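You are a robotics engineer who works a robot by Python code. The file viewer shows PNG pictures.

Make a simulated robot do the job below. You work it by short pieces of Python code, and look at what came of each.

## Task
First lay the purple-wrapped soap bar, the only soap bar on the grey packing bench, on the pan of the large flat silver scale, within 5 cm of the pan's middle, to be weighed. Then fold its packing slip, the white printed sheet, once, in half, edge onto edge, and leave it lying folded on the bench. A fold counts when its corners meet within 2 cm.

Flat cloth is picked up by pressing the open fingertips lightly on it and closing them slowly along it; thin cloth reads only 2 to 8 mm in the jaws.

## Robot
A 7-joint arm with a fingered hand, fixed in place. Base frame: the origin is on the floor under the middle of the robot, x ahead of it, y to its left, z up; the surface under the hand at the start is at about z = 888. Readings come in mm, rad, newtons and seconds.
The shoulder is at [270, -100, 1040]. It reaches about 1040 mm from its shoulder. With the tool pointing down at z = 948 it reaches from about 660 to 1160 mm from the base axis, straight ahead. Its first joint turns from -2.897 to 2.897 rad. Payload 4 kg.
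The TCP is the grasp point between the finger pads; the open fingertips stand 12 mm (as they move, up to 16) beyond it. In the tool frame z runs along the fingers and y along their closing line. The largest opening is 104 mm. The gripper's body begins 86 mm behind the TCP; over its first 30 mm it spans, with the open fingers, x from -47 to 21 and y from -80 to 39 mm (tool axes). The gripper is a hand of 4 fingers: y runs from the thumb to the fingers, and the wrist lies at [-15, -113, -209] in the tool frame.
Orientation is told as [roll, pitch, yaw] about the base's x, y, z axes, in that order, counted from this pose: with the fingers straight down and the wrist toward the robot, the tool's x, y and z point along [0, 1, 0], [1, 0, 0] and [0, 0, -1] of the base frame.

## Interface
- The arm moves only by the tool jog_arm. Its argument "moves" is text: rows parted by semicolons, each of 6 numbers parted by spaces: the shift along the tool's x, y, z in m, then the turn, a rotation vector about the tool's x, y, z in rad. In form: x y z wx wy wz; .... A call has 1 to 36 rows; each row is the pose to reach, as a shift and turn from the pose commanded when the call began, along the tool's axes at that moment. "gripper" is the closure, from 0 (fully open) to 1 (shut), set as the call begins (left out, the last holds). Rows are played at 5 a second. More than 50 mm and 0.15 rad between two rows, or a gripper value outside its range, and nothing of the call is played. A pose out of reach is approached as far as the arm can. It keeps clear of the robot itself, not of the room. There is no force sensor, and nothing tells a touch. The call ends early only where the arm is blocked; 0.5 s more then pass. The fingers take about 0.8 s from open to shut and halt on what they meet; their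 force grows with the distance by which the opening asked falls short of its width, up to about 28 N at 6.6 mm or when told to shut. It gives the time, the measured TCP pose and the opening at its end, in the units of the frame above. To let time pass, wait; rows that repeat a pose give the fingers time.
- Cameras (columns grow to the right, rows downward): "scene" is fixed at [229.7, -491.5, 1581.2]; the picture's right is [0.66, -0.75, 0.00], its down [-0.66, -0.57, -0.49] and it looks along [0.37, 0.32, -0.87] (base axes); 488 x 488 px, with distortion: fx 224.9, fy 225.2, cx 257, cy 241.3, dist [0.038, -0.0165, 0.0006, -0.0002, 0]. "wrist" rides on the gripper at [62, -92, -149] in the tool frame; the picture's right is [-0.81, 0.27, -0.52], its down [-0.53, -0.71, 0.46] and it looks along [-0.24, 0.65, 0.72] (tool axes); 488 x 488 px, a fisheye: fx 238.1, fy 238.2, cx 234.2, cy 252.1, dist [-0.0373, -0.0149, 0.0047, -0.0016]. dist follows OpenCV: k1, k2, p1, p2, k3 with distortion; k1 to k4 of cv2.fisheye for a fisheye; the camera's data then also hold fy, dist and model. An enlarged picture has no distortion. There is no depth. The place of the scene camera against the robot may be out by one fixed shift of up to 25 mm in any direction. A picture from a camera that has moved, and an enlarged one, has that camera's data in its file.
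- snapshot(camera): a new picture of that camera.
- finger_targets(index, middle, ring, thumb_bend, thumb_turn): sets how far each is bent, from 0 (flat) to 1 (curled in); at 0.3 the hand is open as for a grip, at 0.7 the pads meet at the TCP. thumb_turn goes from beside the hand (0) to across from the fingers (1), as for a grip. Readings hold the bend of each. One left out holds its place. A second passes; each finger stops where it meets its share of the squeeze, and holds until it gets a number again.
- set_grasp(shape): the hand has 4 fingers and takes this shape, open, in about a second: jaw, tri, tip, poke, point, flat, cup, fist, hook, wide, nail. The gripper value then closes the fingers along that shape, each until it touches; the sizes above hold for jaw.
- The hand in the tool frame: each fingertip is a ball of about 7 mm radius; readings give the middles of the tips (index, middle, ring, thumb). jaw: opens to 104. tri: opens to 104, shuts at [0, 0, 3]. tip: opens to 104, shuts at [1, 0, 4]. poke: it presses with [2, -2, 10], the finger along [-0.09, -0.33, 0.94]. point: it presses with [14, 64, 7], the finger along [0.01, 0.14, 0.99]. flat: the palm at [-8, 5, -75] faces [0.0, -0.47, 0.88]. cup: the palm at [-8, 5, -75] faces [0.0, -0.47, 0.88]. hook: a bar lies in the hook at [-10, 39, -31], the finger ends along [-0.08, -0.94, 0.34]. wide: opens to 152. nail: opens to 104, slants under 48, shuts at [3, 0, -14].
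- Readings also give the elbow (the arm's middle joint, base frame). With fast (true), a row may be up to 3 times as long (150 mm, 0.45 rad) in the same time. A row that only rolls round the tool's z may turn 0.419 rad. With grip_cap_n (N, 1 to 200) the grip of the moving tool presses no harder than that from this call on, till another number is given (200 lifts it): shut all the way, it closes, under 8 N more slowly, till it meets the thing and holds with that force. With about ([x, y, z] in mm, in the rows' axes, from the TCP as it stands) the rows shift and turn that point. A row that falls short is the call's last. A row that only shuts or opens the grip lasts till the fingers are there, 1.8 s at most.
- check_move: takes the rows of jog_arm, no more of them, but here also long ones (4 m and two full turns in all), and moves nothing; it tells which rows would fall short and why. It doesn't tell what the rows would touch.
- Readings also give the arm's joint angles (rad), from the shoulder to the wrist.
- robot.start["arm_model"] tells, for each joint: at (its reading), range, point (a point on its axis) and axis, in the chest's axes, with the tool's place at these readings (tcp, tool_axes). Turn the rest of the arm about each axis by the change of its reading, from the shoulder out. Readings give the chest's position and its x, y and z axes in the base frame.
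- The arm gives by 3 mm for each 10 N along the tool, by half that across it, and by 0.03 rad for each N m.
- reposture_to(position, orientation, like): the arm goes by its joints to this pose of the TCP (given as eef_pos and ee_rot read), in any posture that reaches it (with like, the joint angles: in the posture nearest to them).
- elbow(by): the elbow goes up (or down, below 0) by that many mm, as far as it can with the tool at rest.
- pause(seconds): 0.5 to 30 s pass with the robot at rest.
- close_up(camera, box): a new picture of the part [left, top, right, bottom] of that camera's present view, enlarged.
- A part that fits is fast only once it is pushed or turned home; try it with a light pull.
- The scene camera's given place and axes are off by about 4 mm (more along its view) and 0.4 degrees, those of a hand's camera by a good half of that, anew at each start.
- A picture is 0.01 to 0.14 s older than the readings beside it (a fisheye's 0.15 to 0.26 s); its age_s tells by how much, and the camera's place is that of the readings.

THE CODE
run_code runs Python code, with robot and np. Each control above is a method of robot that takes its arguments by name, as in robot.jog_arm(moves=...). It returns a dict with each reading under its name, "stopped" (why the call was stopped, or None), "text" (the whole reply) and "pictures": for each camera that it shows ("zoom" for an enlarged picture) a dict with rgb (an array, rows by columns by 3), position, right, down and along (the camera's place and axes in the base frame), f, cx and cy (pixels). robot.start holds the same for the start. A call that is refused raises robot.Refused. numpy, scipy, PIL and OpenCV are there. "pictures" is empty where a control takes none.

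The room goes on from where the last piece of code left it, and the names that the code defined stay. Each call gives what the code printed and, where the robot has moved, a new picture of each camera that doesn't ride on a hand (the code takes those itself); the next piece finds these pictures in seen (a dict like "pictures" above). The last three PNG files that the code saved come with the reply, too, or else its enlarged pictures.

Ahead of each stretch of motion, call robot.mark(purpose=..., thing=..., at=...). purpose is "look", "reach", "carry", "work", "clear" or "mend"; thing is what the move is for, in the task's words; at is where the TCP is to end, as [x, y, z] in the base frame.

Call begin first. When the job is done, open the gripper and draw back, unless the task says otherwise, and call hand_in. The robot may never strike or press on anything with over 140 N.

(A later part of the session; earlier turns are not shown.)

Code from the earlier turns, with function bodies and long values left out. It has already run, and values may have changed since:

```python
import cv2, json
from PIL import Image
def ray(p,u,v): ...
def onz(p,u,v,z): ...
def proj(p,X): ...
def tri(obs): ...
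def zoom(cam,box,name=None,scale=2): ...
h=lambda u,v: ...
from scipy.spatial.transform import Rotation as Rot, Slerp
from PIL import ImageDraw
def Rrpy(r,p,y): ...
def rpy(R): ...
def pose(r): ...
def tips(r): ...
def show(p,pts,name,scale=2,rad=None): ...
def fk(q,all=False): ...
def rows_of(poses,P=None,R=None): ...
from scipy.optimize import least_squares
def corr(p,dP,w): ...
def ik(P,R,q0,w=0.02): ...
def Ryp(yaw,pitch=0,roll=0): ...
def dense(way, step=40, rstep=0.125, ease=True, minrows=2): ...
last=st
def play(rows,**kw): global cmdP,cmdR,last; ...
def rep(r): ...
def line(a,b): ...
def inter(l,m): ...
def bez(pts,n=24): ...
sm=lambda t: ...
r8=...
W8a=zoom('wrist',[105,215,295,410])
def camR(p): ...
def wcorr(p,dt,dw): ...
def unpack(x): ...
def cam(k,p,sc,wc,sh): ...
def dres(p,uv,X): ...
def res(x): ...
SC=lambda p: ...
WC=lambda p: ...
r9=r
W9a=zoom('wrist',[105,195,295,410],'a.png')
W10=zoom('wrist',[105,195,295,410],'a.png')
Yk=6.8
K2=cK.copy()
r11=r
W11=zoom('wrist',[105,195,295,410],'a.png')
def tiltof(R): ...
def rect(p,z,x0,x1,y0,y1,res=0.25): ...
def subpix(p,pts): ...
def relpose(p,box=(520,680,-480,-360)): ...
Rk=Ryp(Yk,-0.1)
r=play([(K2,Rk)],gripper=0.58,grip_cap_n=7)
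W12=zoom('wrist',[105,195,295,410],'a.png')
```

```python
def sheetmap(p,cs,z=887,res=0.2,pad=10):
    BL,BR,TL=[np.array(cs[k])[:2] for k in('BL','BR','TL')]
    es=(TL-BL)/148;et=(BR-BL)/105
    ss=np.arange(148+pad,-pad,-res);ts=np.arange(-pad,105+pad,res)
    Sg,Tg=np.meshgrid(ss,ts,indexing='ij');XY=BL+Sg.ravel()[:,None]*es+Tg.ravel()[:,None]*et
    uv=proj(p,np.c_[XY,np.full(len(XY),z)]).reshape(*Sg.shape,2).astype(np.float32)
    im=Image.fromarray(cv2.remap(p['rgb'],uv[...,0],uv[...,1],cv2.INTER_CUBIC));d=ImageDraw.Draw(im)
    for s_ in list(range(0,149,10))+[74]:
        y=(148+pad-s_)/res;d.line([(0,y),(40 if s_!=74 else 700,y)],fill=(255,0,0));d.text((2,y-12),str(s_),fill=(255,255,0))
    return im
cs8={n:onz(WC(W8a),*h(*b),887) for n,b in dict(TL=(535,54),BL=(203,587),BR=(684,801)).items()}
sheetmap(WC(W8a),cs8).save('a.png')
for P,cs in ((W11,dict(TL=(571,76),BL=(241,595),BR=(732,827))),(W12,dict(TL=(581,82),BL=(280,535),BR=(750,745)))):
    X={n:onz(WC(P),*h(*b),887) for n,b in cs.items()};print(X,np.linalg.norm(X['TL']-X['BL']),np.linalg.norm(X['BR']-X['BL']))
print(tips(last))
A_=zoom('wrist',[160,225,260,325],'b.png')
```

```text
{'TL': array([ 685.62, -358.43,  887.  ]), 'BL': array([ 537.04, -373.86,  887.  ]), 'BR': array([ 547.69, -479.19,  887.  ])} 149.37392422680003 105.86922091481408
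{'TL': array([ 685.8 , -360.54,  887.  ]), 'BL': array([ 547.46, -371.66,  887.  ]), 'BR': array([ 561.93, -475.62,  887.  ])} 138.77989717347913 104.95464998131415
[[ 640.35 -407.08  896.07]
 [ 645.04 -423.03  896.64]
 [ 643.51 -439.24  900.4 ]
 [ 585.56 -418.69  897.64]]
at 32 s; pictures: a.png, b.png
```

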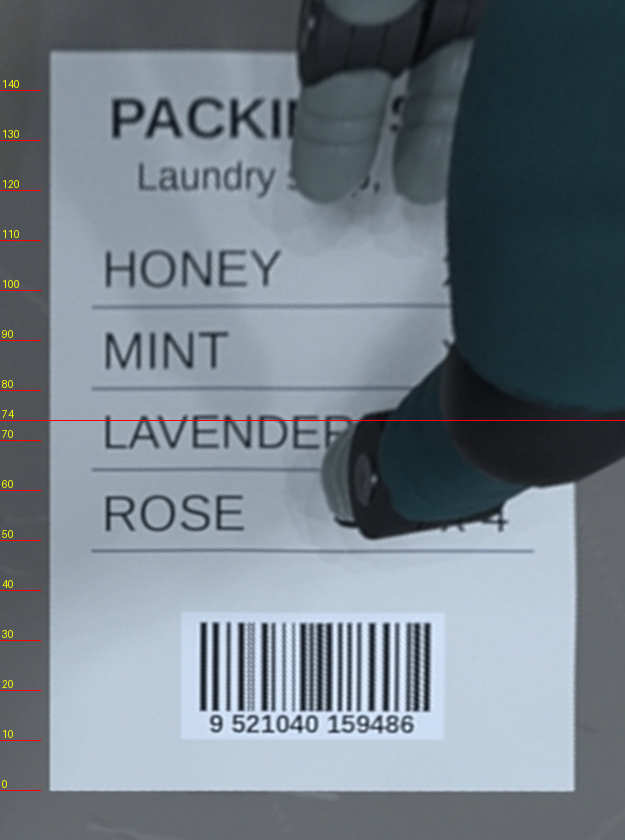

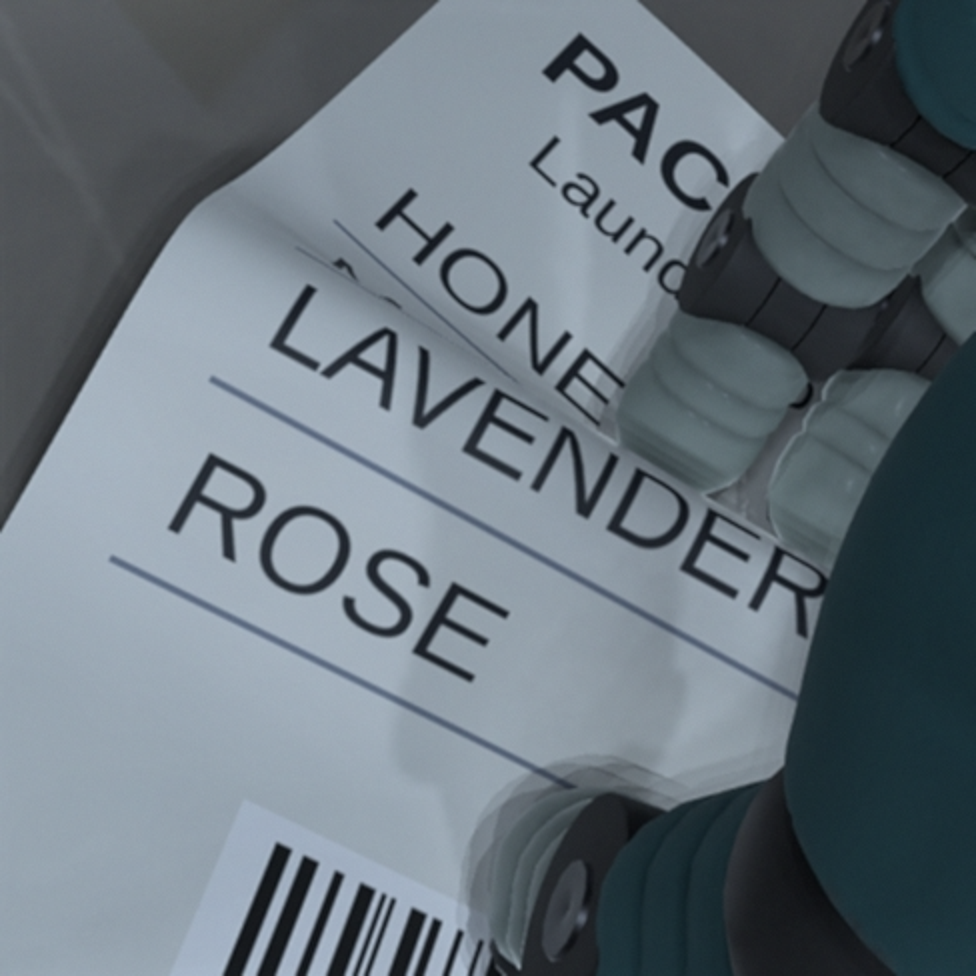

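```python
def st_of(X,cs=cs8):
    BL,BR,TL=[np.array(cs[k])[:2] for k in('BL','BR','TL')]
    return np.linalg.solve(np.c_[(TL-BL)/148,(BR-BL)/105],(np.atleast_2d(X)[:,:2]-BL).T).T
sift=cv2.SIFT_create(contrastThreshold=0.015)
up=lambda q:cv2.resize(cv2.cvtColor(q['rgb'],cv2.COLOR_RGB2GRAY),None,fx=2,fy=2,interpolation=cv2.INTER_CUBIC)
k8,d8=sift.detectAndCompute(up(W8a),None)
ST8=st_of(np.array([onz(WC(W8a),*h(*k.pt),887) for k in k8]))
def feats(p):
    k2,d2=sift.detectAndCompute(up(p),None)
    m=[a for a,b in cv2.BFMatcher().knnMatch(d8,d2,k=2) if a.distance<0.75*b.distance]
    return np.array([ST8[a.queryIdx] for a in m]),np.array([h(*k2[a.trainIdx].pt) for a in m])
def fitplane(p,ST,uv,s0,s1,org):
    ok=(ST[:,0]>s0)&(ST[:,0]<s1)&(ST[:,1]>0)&(ST[:,1]<105);ST=ST[ok];uv=uv[ok]
    Hh,inl=cv2.findHomography(ST,uv,cv2.RANSAC,1.0);inl=inl.ravel()>0;ST=ST[inl];uv=uv[inl]
    def X(x,S_): return x[:3]+Rot.from_euler('xyz',x[3:]).apply(np.c_[S_[:,0]-(s0+s1)/2,52.5-S_[:,1],0*S_[:,0]])
    s=least_squares(lambda x:(proj(p,X(x,ST))-uv).ravel(),np.r_[org,0,0,0.12])
    print('s',s0,s1,'n',len(ST),'rms %.2f'%np.std(s.fun),'ends',X(s.x,np.array([[s0,52.5],[s1,52.5]])).round(1).tolist(),'roll,pitch,yaw',np.degrees(s.x[3:]))
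ST,uv=feats(W12)
fitplane(WC(W12),ST,uv,8,37,[570,-420,887]);fitplane(WC(W12),ST,uv,46,74,[600,-420,890])
try: fitplane(WC(W12),ST,uv,98,142,[660,-415,890])
except Exception as e: print(e)
ST,uv=feats(W11);fitplane(WC(W11),ST,uv,8,37,[570,-420,887]);fitplane(WC(W11),ST,uv,46,74,[600,-420,890]);fitplane(WC(W11),ST,uv,98,142,[660,-415,890])
C_=zoom('scene',[275,220,345,290],'c.png')
```

```text
s 8 37 n 144 rms 0.16 ends [[562.8, -422.4, 886.9], [591.5, -418.4, 885.9]] roll,pitch,yaw [0.54 2.09 7.9 ]
s 46 74 n 66 rms 0.24 ends [[597.4, -417.6, 892.5], [620.2, -414.5, 908.4]] roll,pitch,yaw [ -7.29 -34.54   7.68]
s 98 142 n 61 rms 0.17 ends [[637.5, -414.3, 885.9], [681.5, -413.0, 886.3]] roll,pitch,yaw [ 0.69 -0.52  1.73]
s 8 37 n 162 rms 0.11 ends [[550.2, -425.1, 888.4], [579.1, -422.1, 888.4]] roll,pitch,yaw [-0.15 -0.    5.82]
s 46 74 n 79 rms 0.12 ends [[588.3, -421.2, 888.1], [616.1, -418.3, 888.2]] roll,pitch,yaw [ 0.02 -0.29  5.92]
s 98 142 n 70 rms 0.13 ends [[639.9, -415.8, 887.8], [683.6, -411.3, 888.3]] roll,pitch,yaw [ 0.38 -0.62  5.95]
at 32 s; pictures: c.png
```

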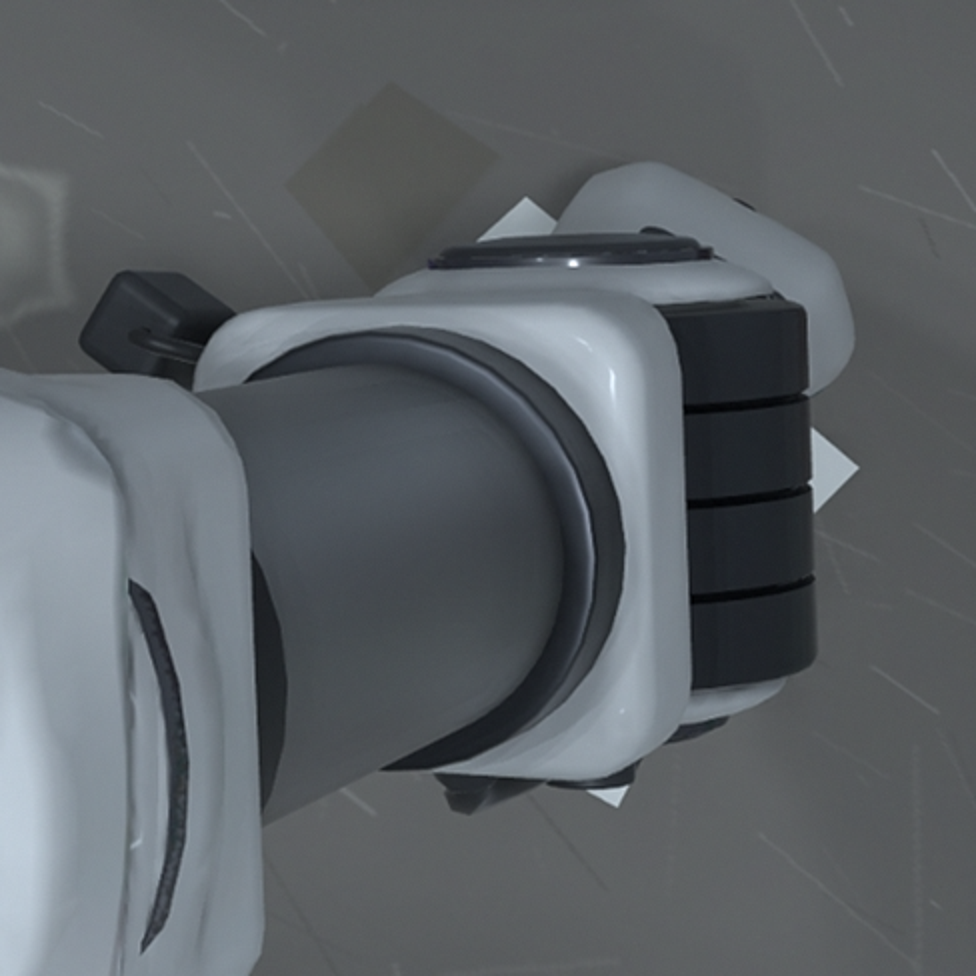

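```python
r=play([(K2+[0,0,0.3],Rk)],gripper=0.71,grip_cap_n=7);rep(r);print(tips(r))
W13=zoom('wrist',[105,195,295,410],'a.png')
A_=zoom('wrist',[160,225,260,325],'b.png')
ST,uv=feats(W13)
for a in ((8,37,[570,-420,887]),(46,74,[600,-420,900]),(110,142,[660,-415,890])):
    try: fitplane(WC(W13),ST,uv,*a)
    except Exception as e: print(a,'fail')
```

```text
t 33.2 pos [ 614.9 -415.4  898.9] err [-0.06  1.81  2.8 ] rot err deg [ 0.2  -0.22  0.25] w 29.6 bend [0.62, 0.6, 0.62, 0.6, 1.0] 
 tips [[5.7, 19.3, 2.8], [-11.2, 21.3, 2.9], [-26.8, 17.4, 0.3], [0.6, -14.5, 1.0]] 
 q [-1.29, -0.672, -2.049, 2.248, -0.075, 0.202, -1.021] elbow [225.5, -376.6, 1362.4]
[[ 633.37 -407.36  896.23]
 [ 637.43 -423.89  896.09]
 [ 635.46 -439.86  898.62]
 [ 600.44 -416.58  897.81]]
s 8 37 n 134 rms 0.17 ends [[572.2, -422.9, 888.0], [600.8, -418.5, 887.5]] roll,pitch,yaw [0.09 0.89 8.56]
s 46 74 n 47 rms 0.54 ends [[598.4, -415.5, 904.9], [624.1, -414.2, 915.8]] roll,pitch,yaw [-17.63 -22.91   2.88]
s 110 142 n 46 rms 0.14 ends [[640.8, -417.1, 887.1], [672.8, -418.8, 887.8]] roll,pitch,yaw [ 0.09 -1.32 -3.12]
at 33 s; pictures: scene, a.png, b.png
```

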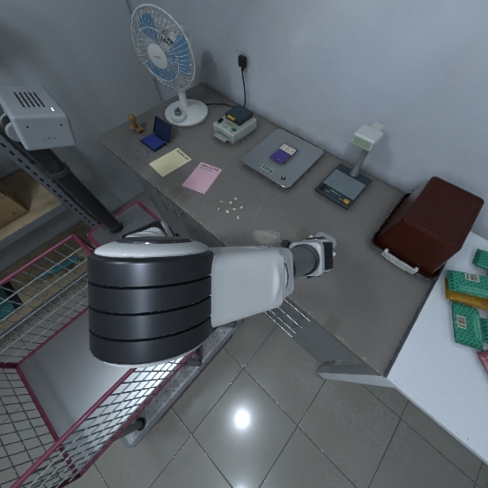

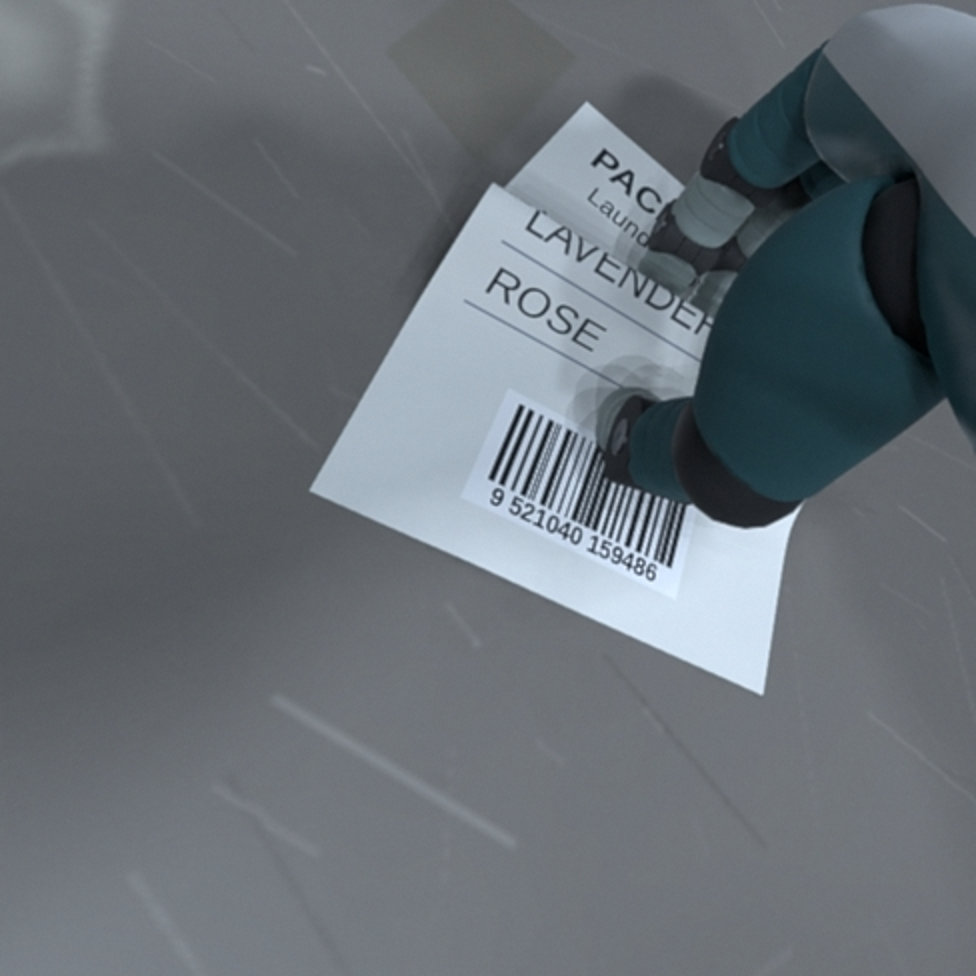

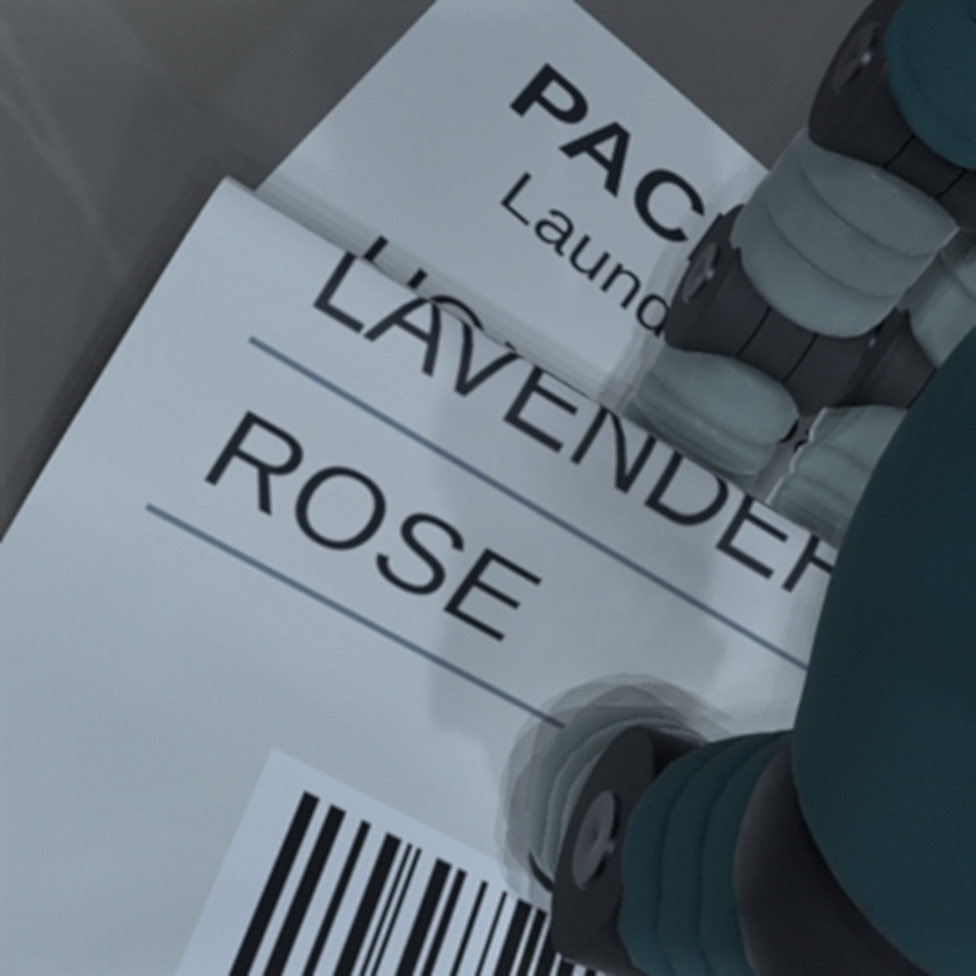

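```python
r=play([(K2+[0,0,0.6],Rk)],gripper=1.0,grip_cap_n=7);rep(r);print(tips(r))
W14=zoom('wrist',[105,195,295,410],'a.png')
A_=zoom('wrist',[160,225,260,325],'b.png')
ST,uv=feats(W14)
for a in ((8,37,[570,-420,887]),(46,74,[600,-420,900]),(110,142,[660,-415,890])):
    try: fitplane(WC(W14),ST,uv,*a)
    except Exception as e: print(a,'fail')
```

```text
t 34.2 pos [ 614.6 -415.6  898.8] err [-0.36  1.61  2.4 ] rot err deg [ 0.24 -0.1   0.13] w 20.8 bend [0.66, 0.64, 0.66, 0.64, 1.0] 
 tips [[6.3, 13.9, 3.1], [-11.4, 16.5, 3.4], [-27.0, 13.8, -0.3], [-0.2, -11.1, 0.6]] 
 q [-1.292, -0.67, -2.051, 2.248, -0.075, 0.204, -1.019] elbow [226.6, -377.1, 1360.8]
[[ 627.65 -407.65  895.78]
 [ 632.37 -424.91  895.42]
 [ 631.56 -440.74  899.05]
 [ 603.61 -417.14  898.15]]
s 8 37 n 123 rms 0.18 ends [[575.3, -421.9, 889.7], [603.9, -417.0, 890.2]] roll,pitch,yaw [ 1.08 -1.    9.81]
s 46 74 n 41 rms 0.54 ends [[601.4, -415.4, 903.6], [627.9, -414.3, 912.5]] roll,pitch,yaw [ -8.45 -18.48   2.34]
s 110 142 n 39 rms 0.13 ends [[635.6, -416.5, 888.5], [667.6, -417.5, 889.1]] roll,pitch,yaw [-0.12 -1.1  -1.93]
at 35 s; pictures: scene, a.png, b.png
```

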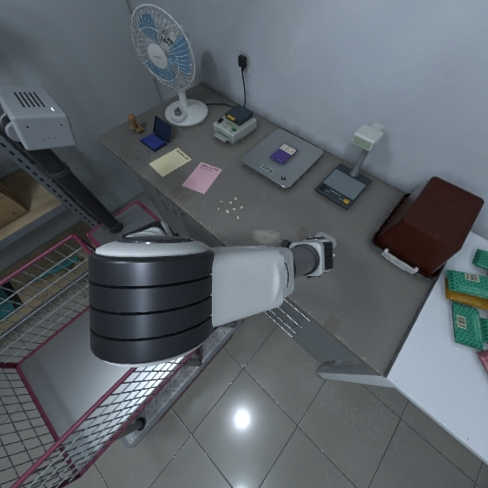

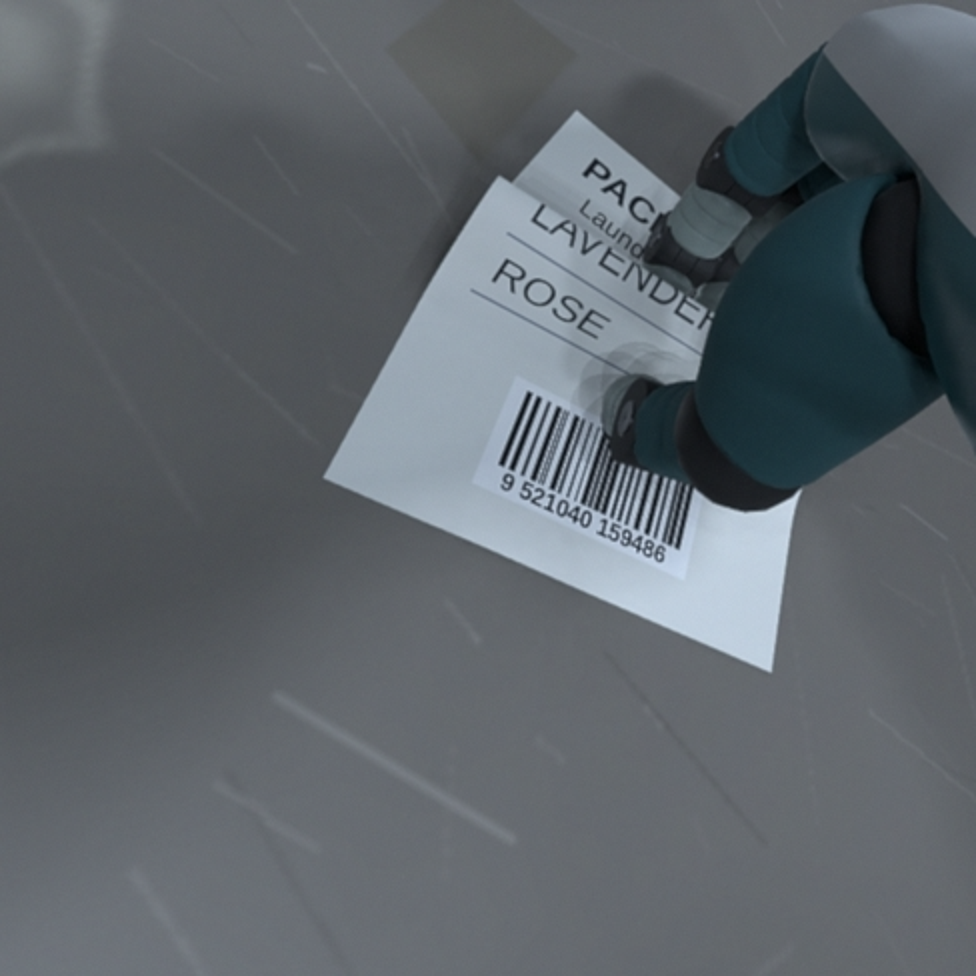

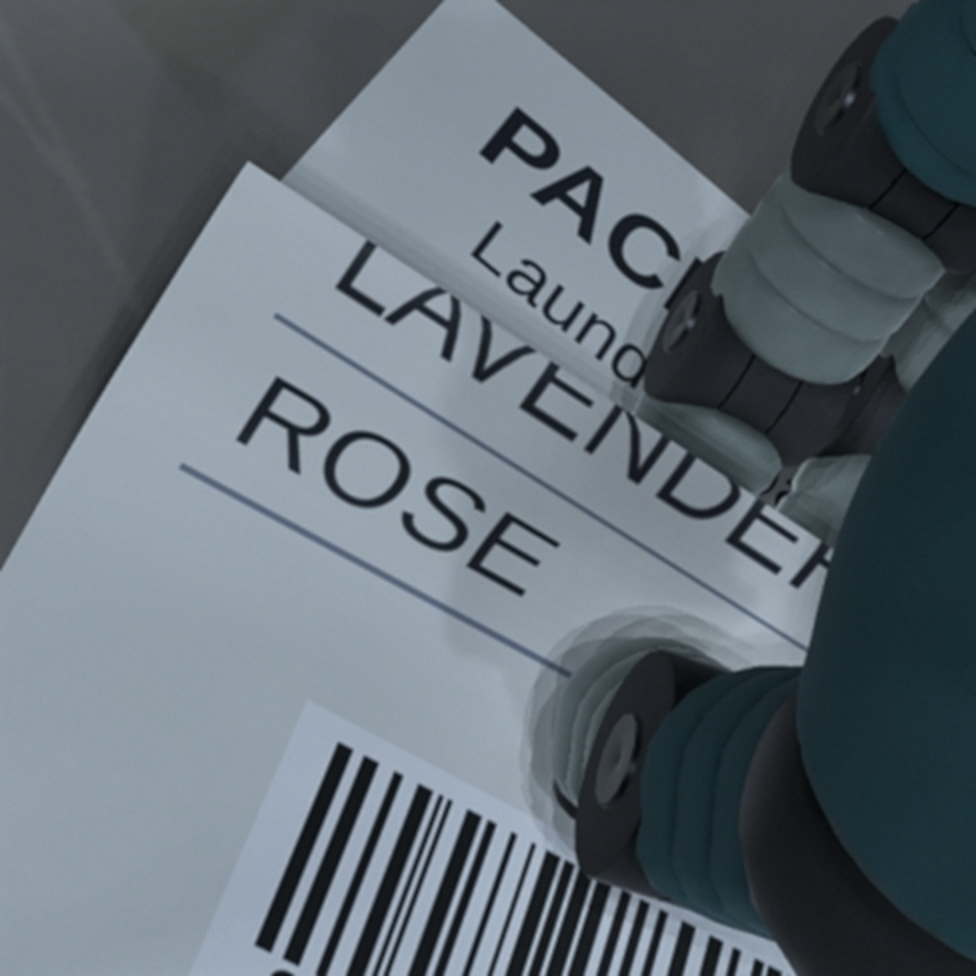

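```python
r=robot.snapshot(camera='wrist');print(r['text'])
W15=zoom('wrist',[105,195,295,410],'a.png')
A_=zoom('wrist',[160,225,260,325],'b.png')
```

```text
taken
at 35 s; pictures: a.png, b.png
```

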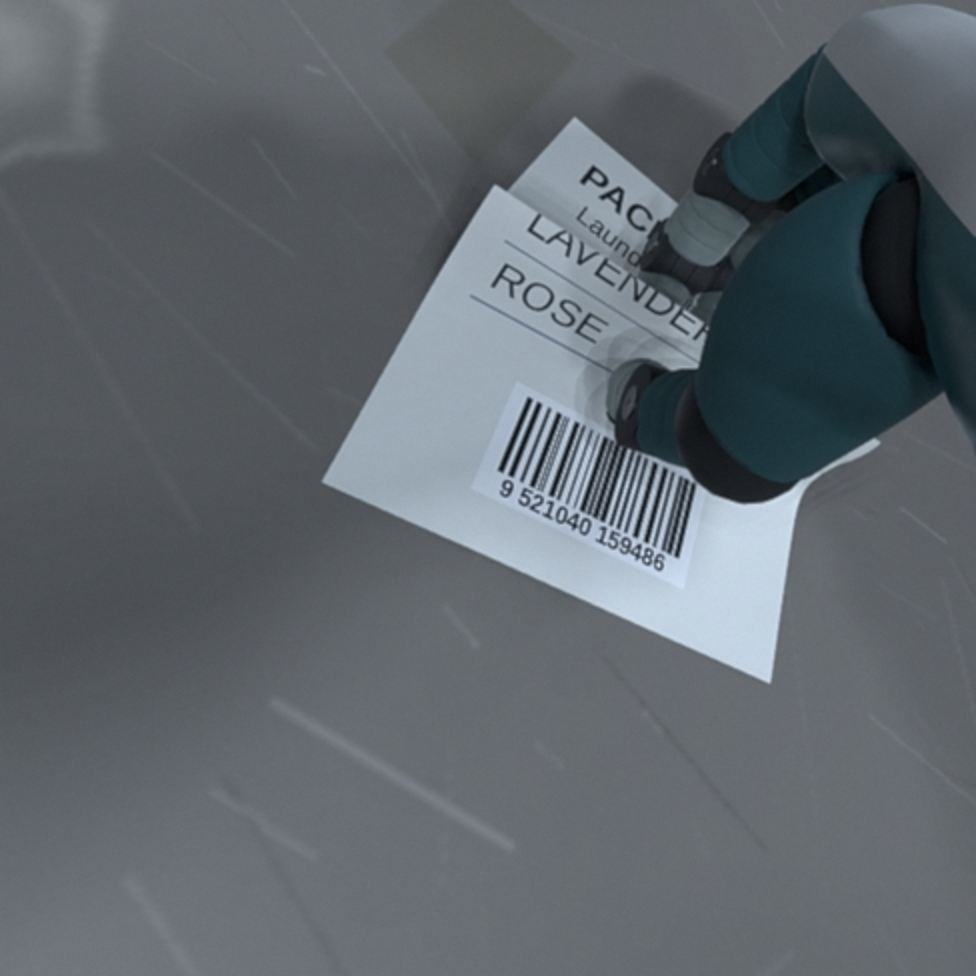

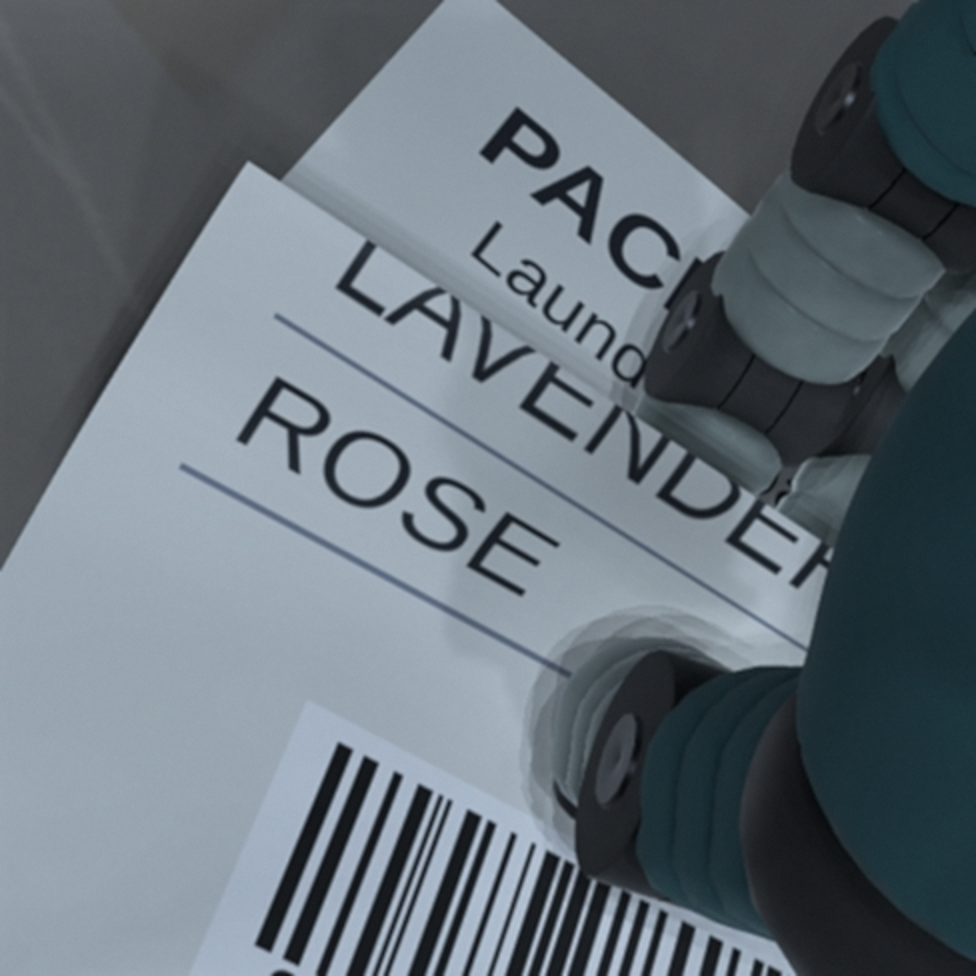

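```python
r=play([(K2+[0,0,1.0],Rk),(K2+[0,0,1.5],Rk)],gripper=1.0,grip_cap_n=16);rep(r);print(tips(r))
W16=zoom('wrist',[105,195,295,410],'a.png')
A_=zoom('wrist',[160,225,260,325],'b.png')
```

```text
t 35.7 pos [ 615.1 -415.3  897.9] err [0.14 1.91 0.6 ] rot err deg [ 0.24 -0.1   0.13] w 7.8 bend [0.7, 0.7, 0.7, 0.68, 1.0] 
 tips [[5.7, 7.8, 2.9], [-10.8, 7.6, 2.0], [-26.7, 6.2, 0.5], [1.5, -4.9, 0.4]] 
 q [-1.288, -0.67, -2.049, 2.248, -0.075, 0.206, -1.019] elbow [226.6, -377.1, 1360.8]
[[ 622.16 -408.69  895.05]
 [ 623.96 -425.09  895.89]
 [ 624.48 -441.05  897.32]
 [ 610.06 -414.4   897.49]]
at 36 s; pictures: scene, a.png, b.png
```

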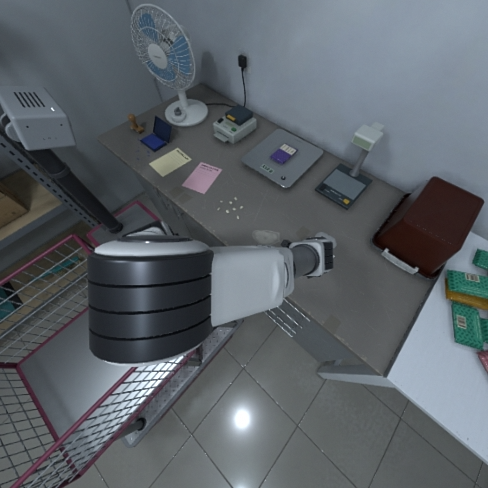

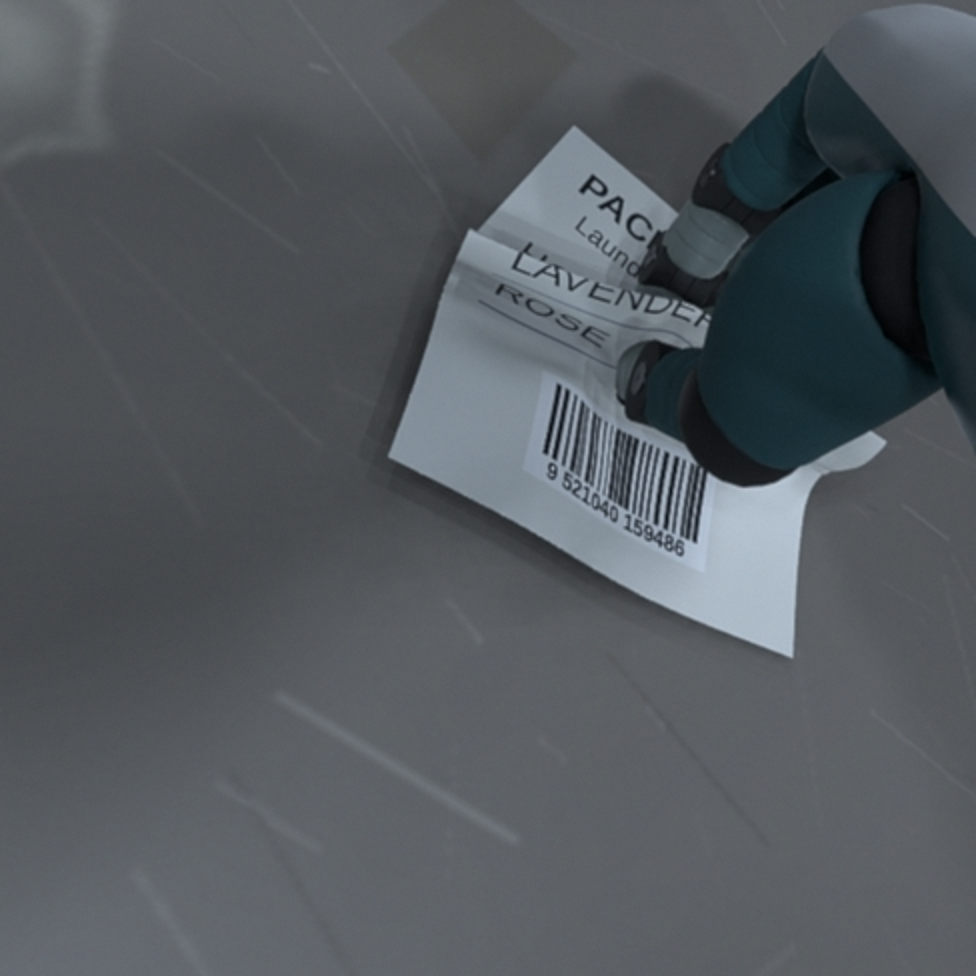

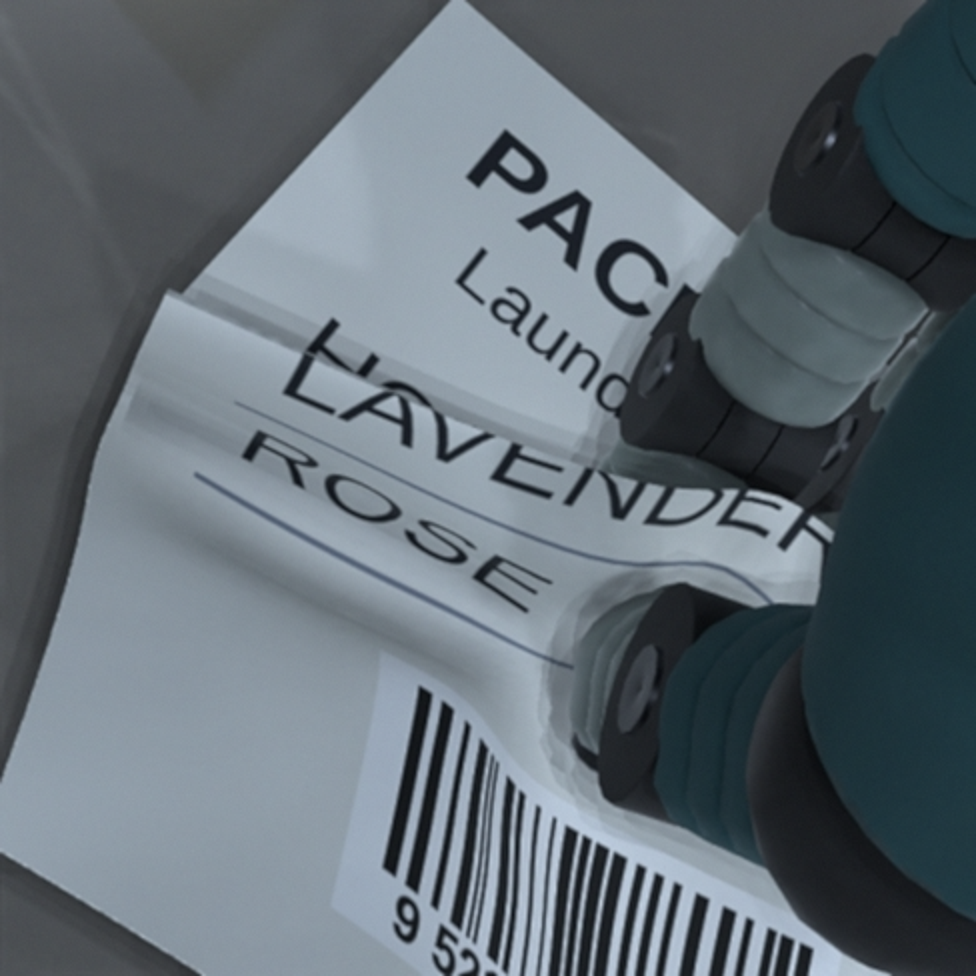

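```python
L1=K2+[0,0,40]
robot.mark(purpose='work',thing='packing slip',at=[float(x) for x in L1])
r=play([(K2+[0,0,z],Rk) for z in (3,7,14,22,30,36,40)],gripper=1.0,grip_cap_n=6);rep(r);print(tips(r))
W17=zoom('wrist',[105,195,295,410],'a.png')
A_=zoom('wrist',[160,225,260,325],'b.png')
C_=zoom('scene',[275,220,345,290],'c.png')
```

```text
t 38.3 pos [ 613.5 -414.5  937.4] err [-1.46  2.71  1.6 ] rot err deg [ 0.24 -0.1   0.13] w 1.5 bend [0.69, 0.7, 0.71, 0.71, 1.0] 
 tips [[6.2, 7.8, 3.7], [-10.9, 7.1, 3.2], [-27.2, 1.7, 0.0], [0.1, -4.1, 2.6]] 
 q [-1.22, -0.597, -1.967, 2.229, 0.017, 0.293, -1.059] elbow [217.0, -348.6, 1381.3]
[[ 620.51 -407.39  933.76]
 [ 621.88 -424.45  934.18]
 [ 618.47 -441.3   937.3 ]
 [ 609.43 -414.88  934.78]]
at 38 s; pictures: scene, a.png, b.png, c.png
```

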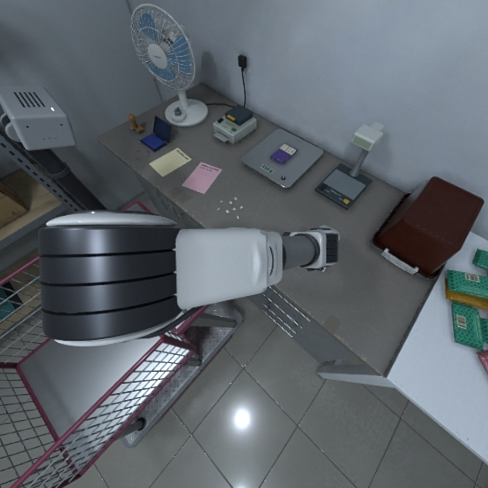

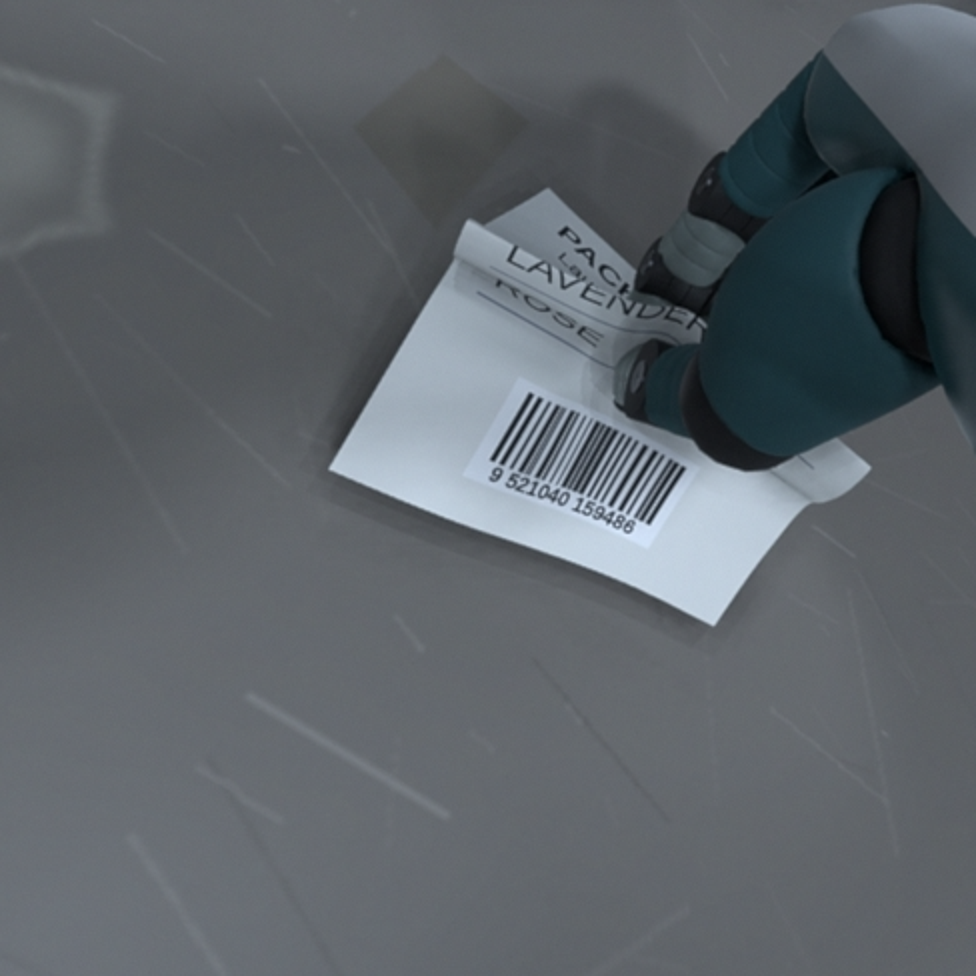

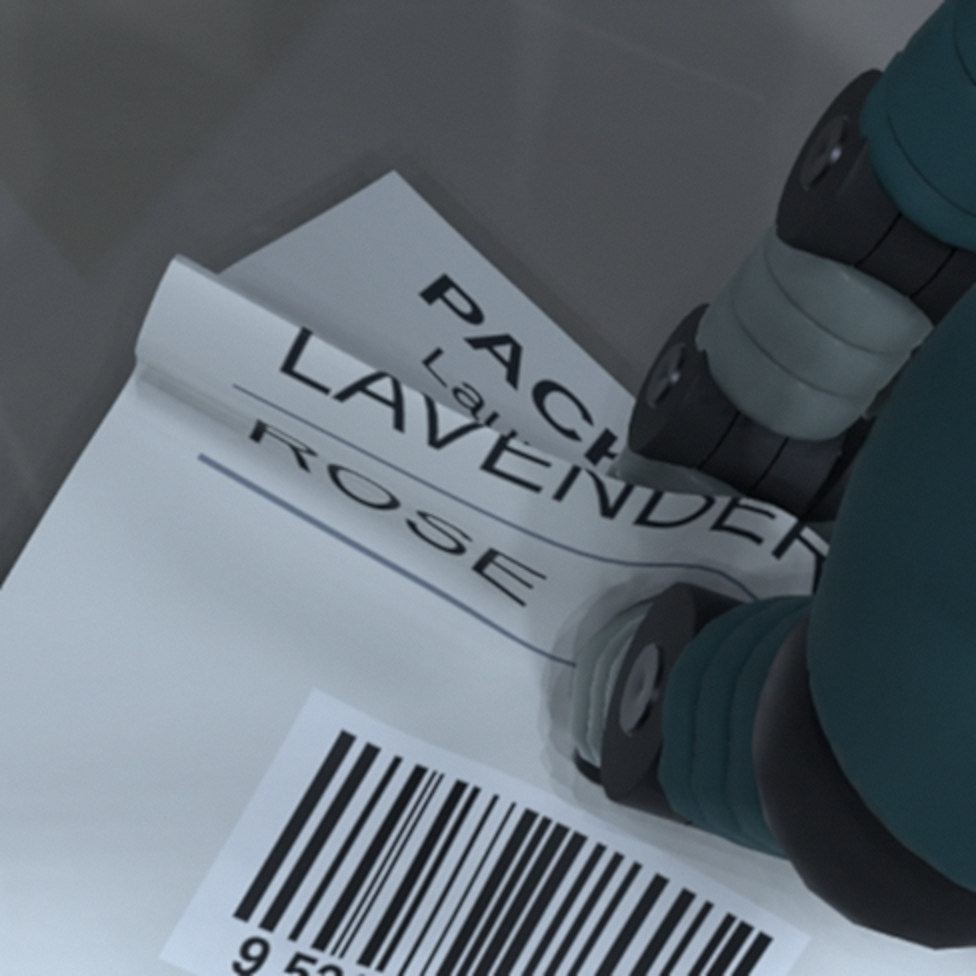

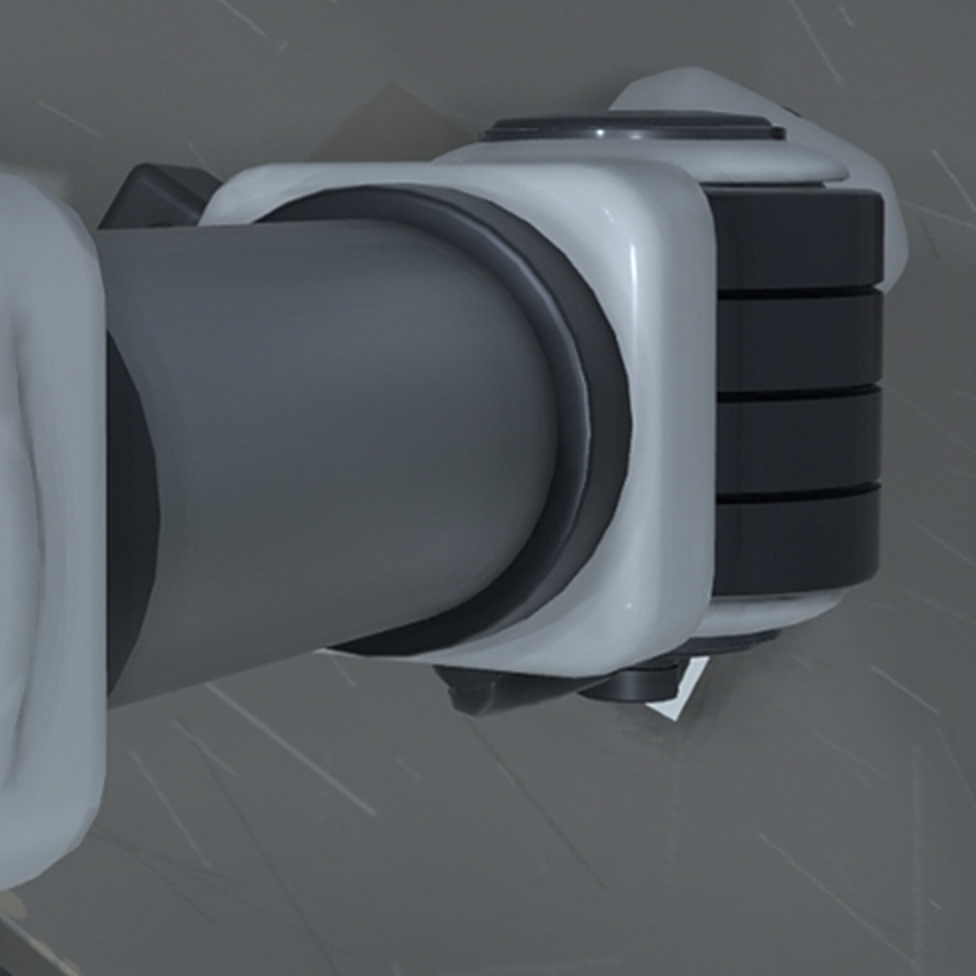

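```python
def fitplane2(p,ST,uv,s0,s1,org,pitch=0,thr=1.5):
    ok=(ST[:,0]>s0)&(ST[:,0]<s1)&(ST[:,1]>0)&(ST[:,1]<105);ST=ST[ok];uv=uv[ok]
    Hh,inl=cv2.findHomography(ST,uv,cv2.RANSAC,thr);inl=inl.ravel()>0;ST=ST[inl];uv=uv[inl]
    def X(x,S_): return x[:3]+Rot.from_euler('xyz',x[3:]).apply(np.c_[S_[:,0]-(s0+s1)/2,52.5-S_[:,1],0*S_[:,0]])
    s=least_squares(lambda x:(proj(p,X(x,ST))-uv).ravel(),np.r_[org,0,np.radians(pitch),0.12])
    print('s',s0,s1,'n',len(ST),'rms %.2f'%np.std(s.fun),'ends',X(s.x,np.array([[s0,52.5],[s1,52.5]])).round(1).tolist(),'roll,pitch,yaw',np.degrees(s.x[3:]))
    return lambda S_:X(s.x,np.atleast_2d(np.array(S_,float)))
ST,uv=feats(W17)
f=fitplane2(WC(W17),ST,uv,8,37,[590,-420,915],-30);print(f([[0,0],[0,105],[49,52]]))
C17=C_
print('BR',tri([(WC(W17),*h(714,626)),(SC(C17),*h(677,721))]))
A17=A_
pw=WC(A17)
# far half: P of PACKING and the corner, by hand-picked points
pts_st=np.array([[148,0],[138.5,12.5],[130.5,12.5],[138.5,24],[130.5,20],[125.5,17.8],[120,17.8]]);
pts_uv=np.array([h(394,170),h(443,274),h(419,294),h(509,333),h(466,344),h(438,348),h(423,362)])
for pit in (20,50):
    X=lambda x,S_: x[:3]+Rot.from_euler('xyz',x[3:]).apply(np.c_[S_[:,0]-130,52.5-S_[:,1],0*S_[:,0]])
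    s=least_squares(lambda x:(proj(pw,X(x,pts_st))-pts_uv).ravel(),np.r_[640,-415,915,0,np.radians(pit),0.05]);print(s.x[:3],np.degrees(s.x[3:]),np.std(s.fun),X(s.x,np.array([[148,0.]])))
for z in (887,895,905,915): print(z,onz(WC(W17),*h(549,187),z),onz(WC(W17),*h(329,469),z))
B_=zoom('wrist',[230,280,320,370],'a.png')
```

```text
s 8 37 n 59 rms 0.50 ends [[584.6, -421.3, 901.0], [607.3, -416.8, 918.4]] roll,pitch,yaw [  7.63 -36.96  11.18]
[[ 564.08 -372.32  901.75]
 [ 592.49 -472.78  890.61]
 [ 616.56 -414.48  925.69]]
BR (array([ 587.43, -474.03,  896.48]), [np.float64(0.018811726780772316), np.float64(0.018811726780730415)])
[ 664.16 -423.03  878.8 ] [ 3.32 22.12 -4.38] 1.0633472592954 [[ 685.92 -372.13  874.84]]
[ 664.16 -423.03  878.8 ] [ 3.32 22.12 -4.38] 1.0633472592961783 [[ 685.92 -372.13  874.84]]
887 [ 676.6  -371.76  887.  ] [ 569.71 -371.49  887.  ]
895 [ 670.07 -371.57  895.  ] [ 567.45 -371.32  895.  ]
905 [ 661.9  -371.33  905.  ] [ 564.62 -371.09  905.  ]
915 [ 653.74 -371.1   915.  ] [ 561.8  -370.87  915.  ]
at 38 s; pictures: a.png
```

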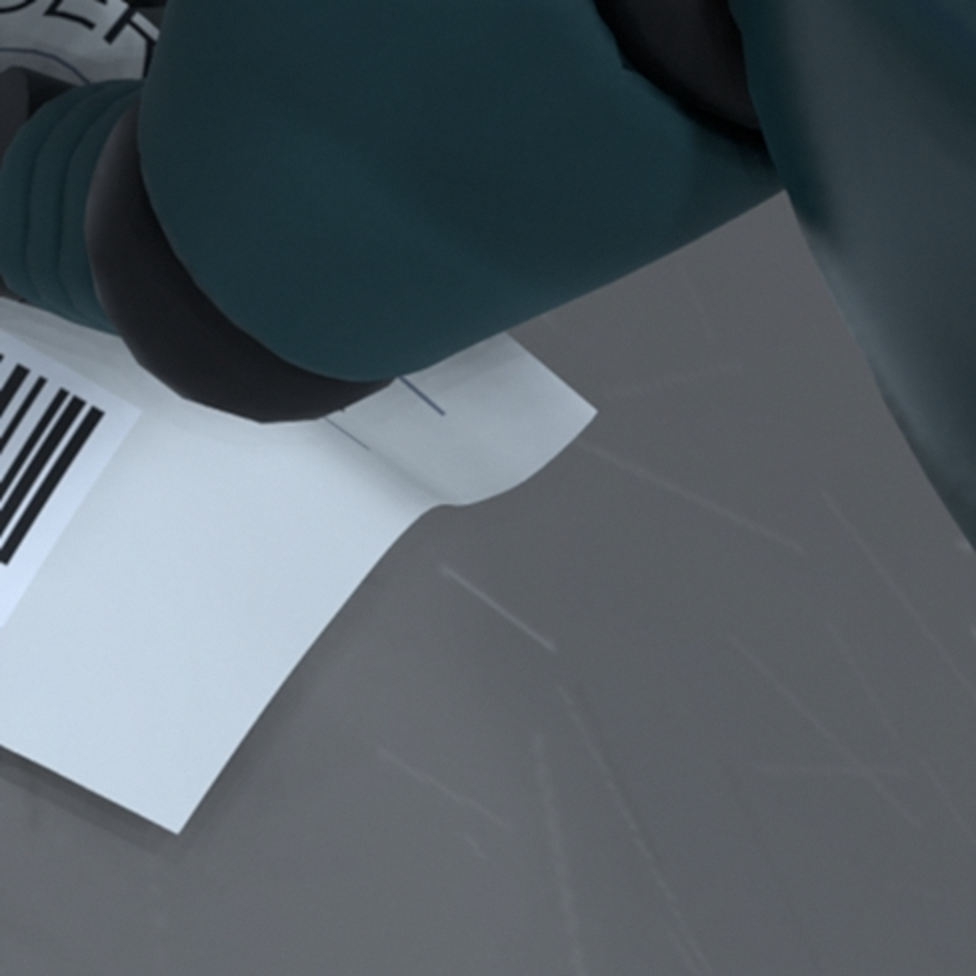

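```python
P,R=pose(last)
def ontoolx(p,uv,x):
    o,d=ray(WC(p),*h(*uv));o=R.T@(o-P);d=R.T@d;return o+d*(x-o[0])/d[0]
for x in (13,17,21): print(x,'DIP',ontoolx(A17,(660,372),x),'PIP',ontoolx(A17,(820,152),x))
Hv=np.array([605,-418,958.])
way=[(L1+(Hv-L1)*np.array([t,t,min(1,t*1.7)]),Ryp(Yk,70*t)) for t in np.linspace(0,1,11)[1:]]
rows=dense(way,step=25,rstep=0.11);print(len(rows))
print(robot.check_move(moves=rows_of(rows))['text'])
q=np.array(last['joint angles'])
for Pi,Ri in rows[1::3]+rows[-1:]:
    q,e=ik(Pi,Ri,q);print(q,fk(q,True)[2][[3,5]].round(0).tolist())
```

```text
13 DIP [13.   19.7  -5.05] PIP [ 13.    34.63 -23.57]
17 DIP [ 17.    10.05 -17.44] PIP [ 17.    23.7  -34.37]
21 DIP [ 21.     0.39 -29.83] PIP [ 21.    12.77 -45.18]
14
every row is in reach
fingertips at the last pose, as now bent (base frame): [[602.0, -411.0, 950.0], [605.0, -428.0, 952.0], [608.0, -443.0, 957.0], [601.0, -417.0, 962.0]]
[-1.34 -0.53 -2.08  2.18 -0.01  0.37 -0.98] [[253.0, -331.0, 1397.0], [525.0, -443.0, 1158.0]]
[-1.67 -0.44 -2.32  2.05 -0.24  0.63 -0.67] [[320.0, -302.0, 1412.0], [592.0, -435.0, 1185.0]]
[-1.91 -0.49 -2.46  1.9  -0.43  0.94 -0.44] [[371.0, -305.0, 1400.0], [661.0, -427.0, 1190.0]]
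[-2.11 -0.6  -2.56  1.77 -0.56  1.24 -0.32] [[426.0, -318.0, 1371.0], [726.0, -419.0, 1164.0]]
[-2.17 -0.7  -2.57  1.69 -0.64  1.45 -0.25] [[458.0, -333.0, 1343.0], [763.0, -414.0, 1136.0]]
[-2.17 -0.7  -2.57  1.69 -0.64  1.45 -0.25] [[458.0, -333.0, 1343.0], [763.0, -414.0, 1136.0]]
at 38 s; pictures: scene
```

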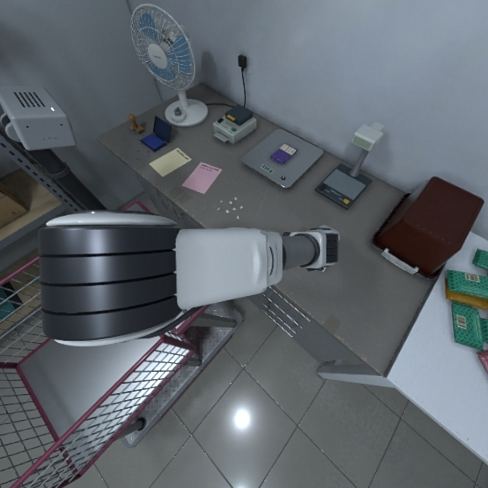

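```python
robot.mark(purpose='work',thing='packing slip',at=[float(x) for x in Hv])
r=play(rows);rep(r)
W18=zoom('wrist',[105,195,295,410],'a.png')
A18=zoom('wrist',[160,225,260,325],'b.png')
C18=zoom('scene',[280,220,350,290],'c.png')
```

```text
t 41.5 pos [ 604.3 -417.5  958.9] err [-0.7  0.5  0.9] rot err deg [ 0.01 -0.39 -0.22] w 1.7 bend [0.69, 0.7, 0.71, 0.72, 1.0] 
 tips [[6.2, 7.8, 3.7], [-10.9, 7.1, 3.2], [-27.2, 1.7, 0.0], [0.3, -3.9, 1.1]] 
 q [-1.957, -0.824, -2.203, 1.7, -0.817, 1.592, -0.079] elbow [423.8, -391.2, 1312.8]
at 41 s; pictures: scene, a.png, b.png, c.png
```

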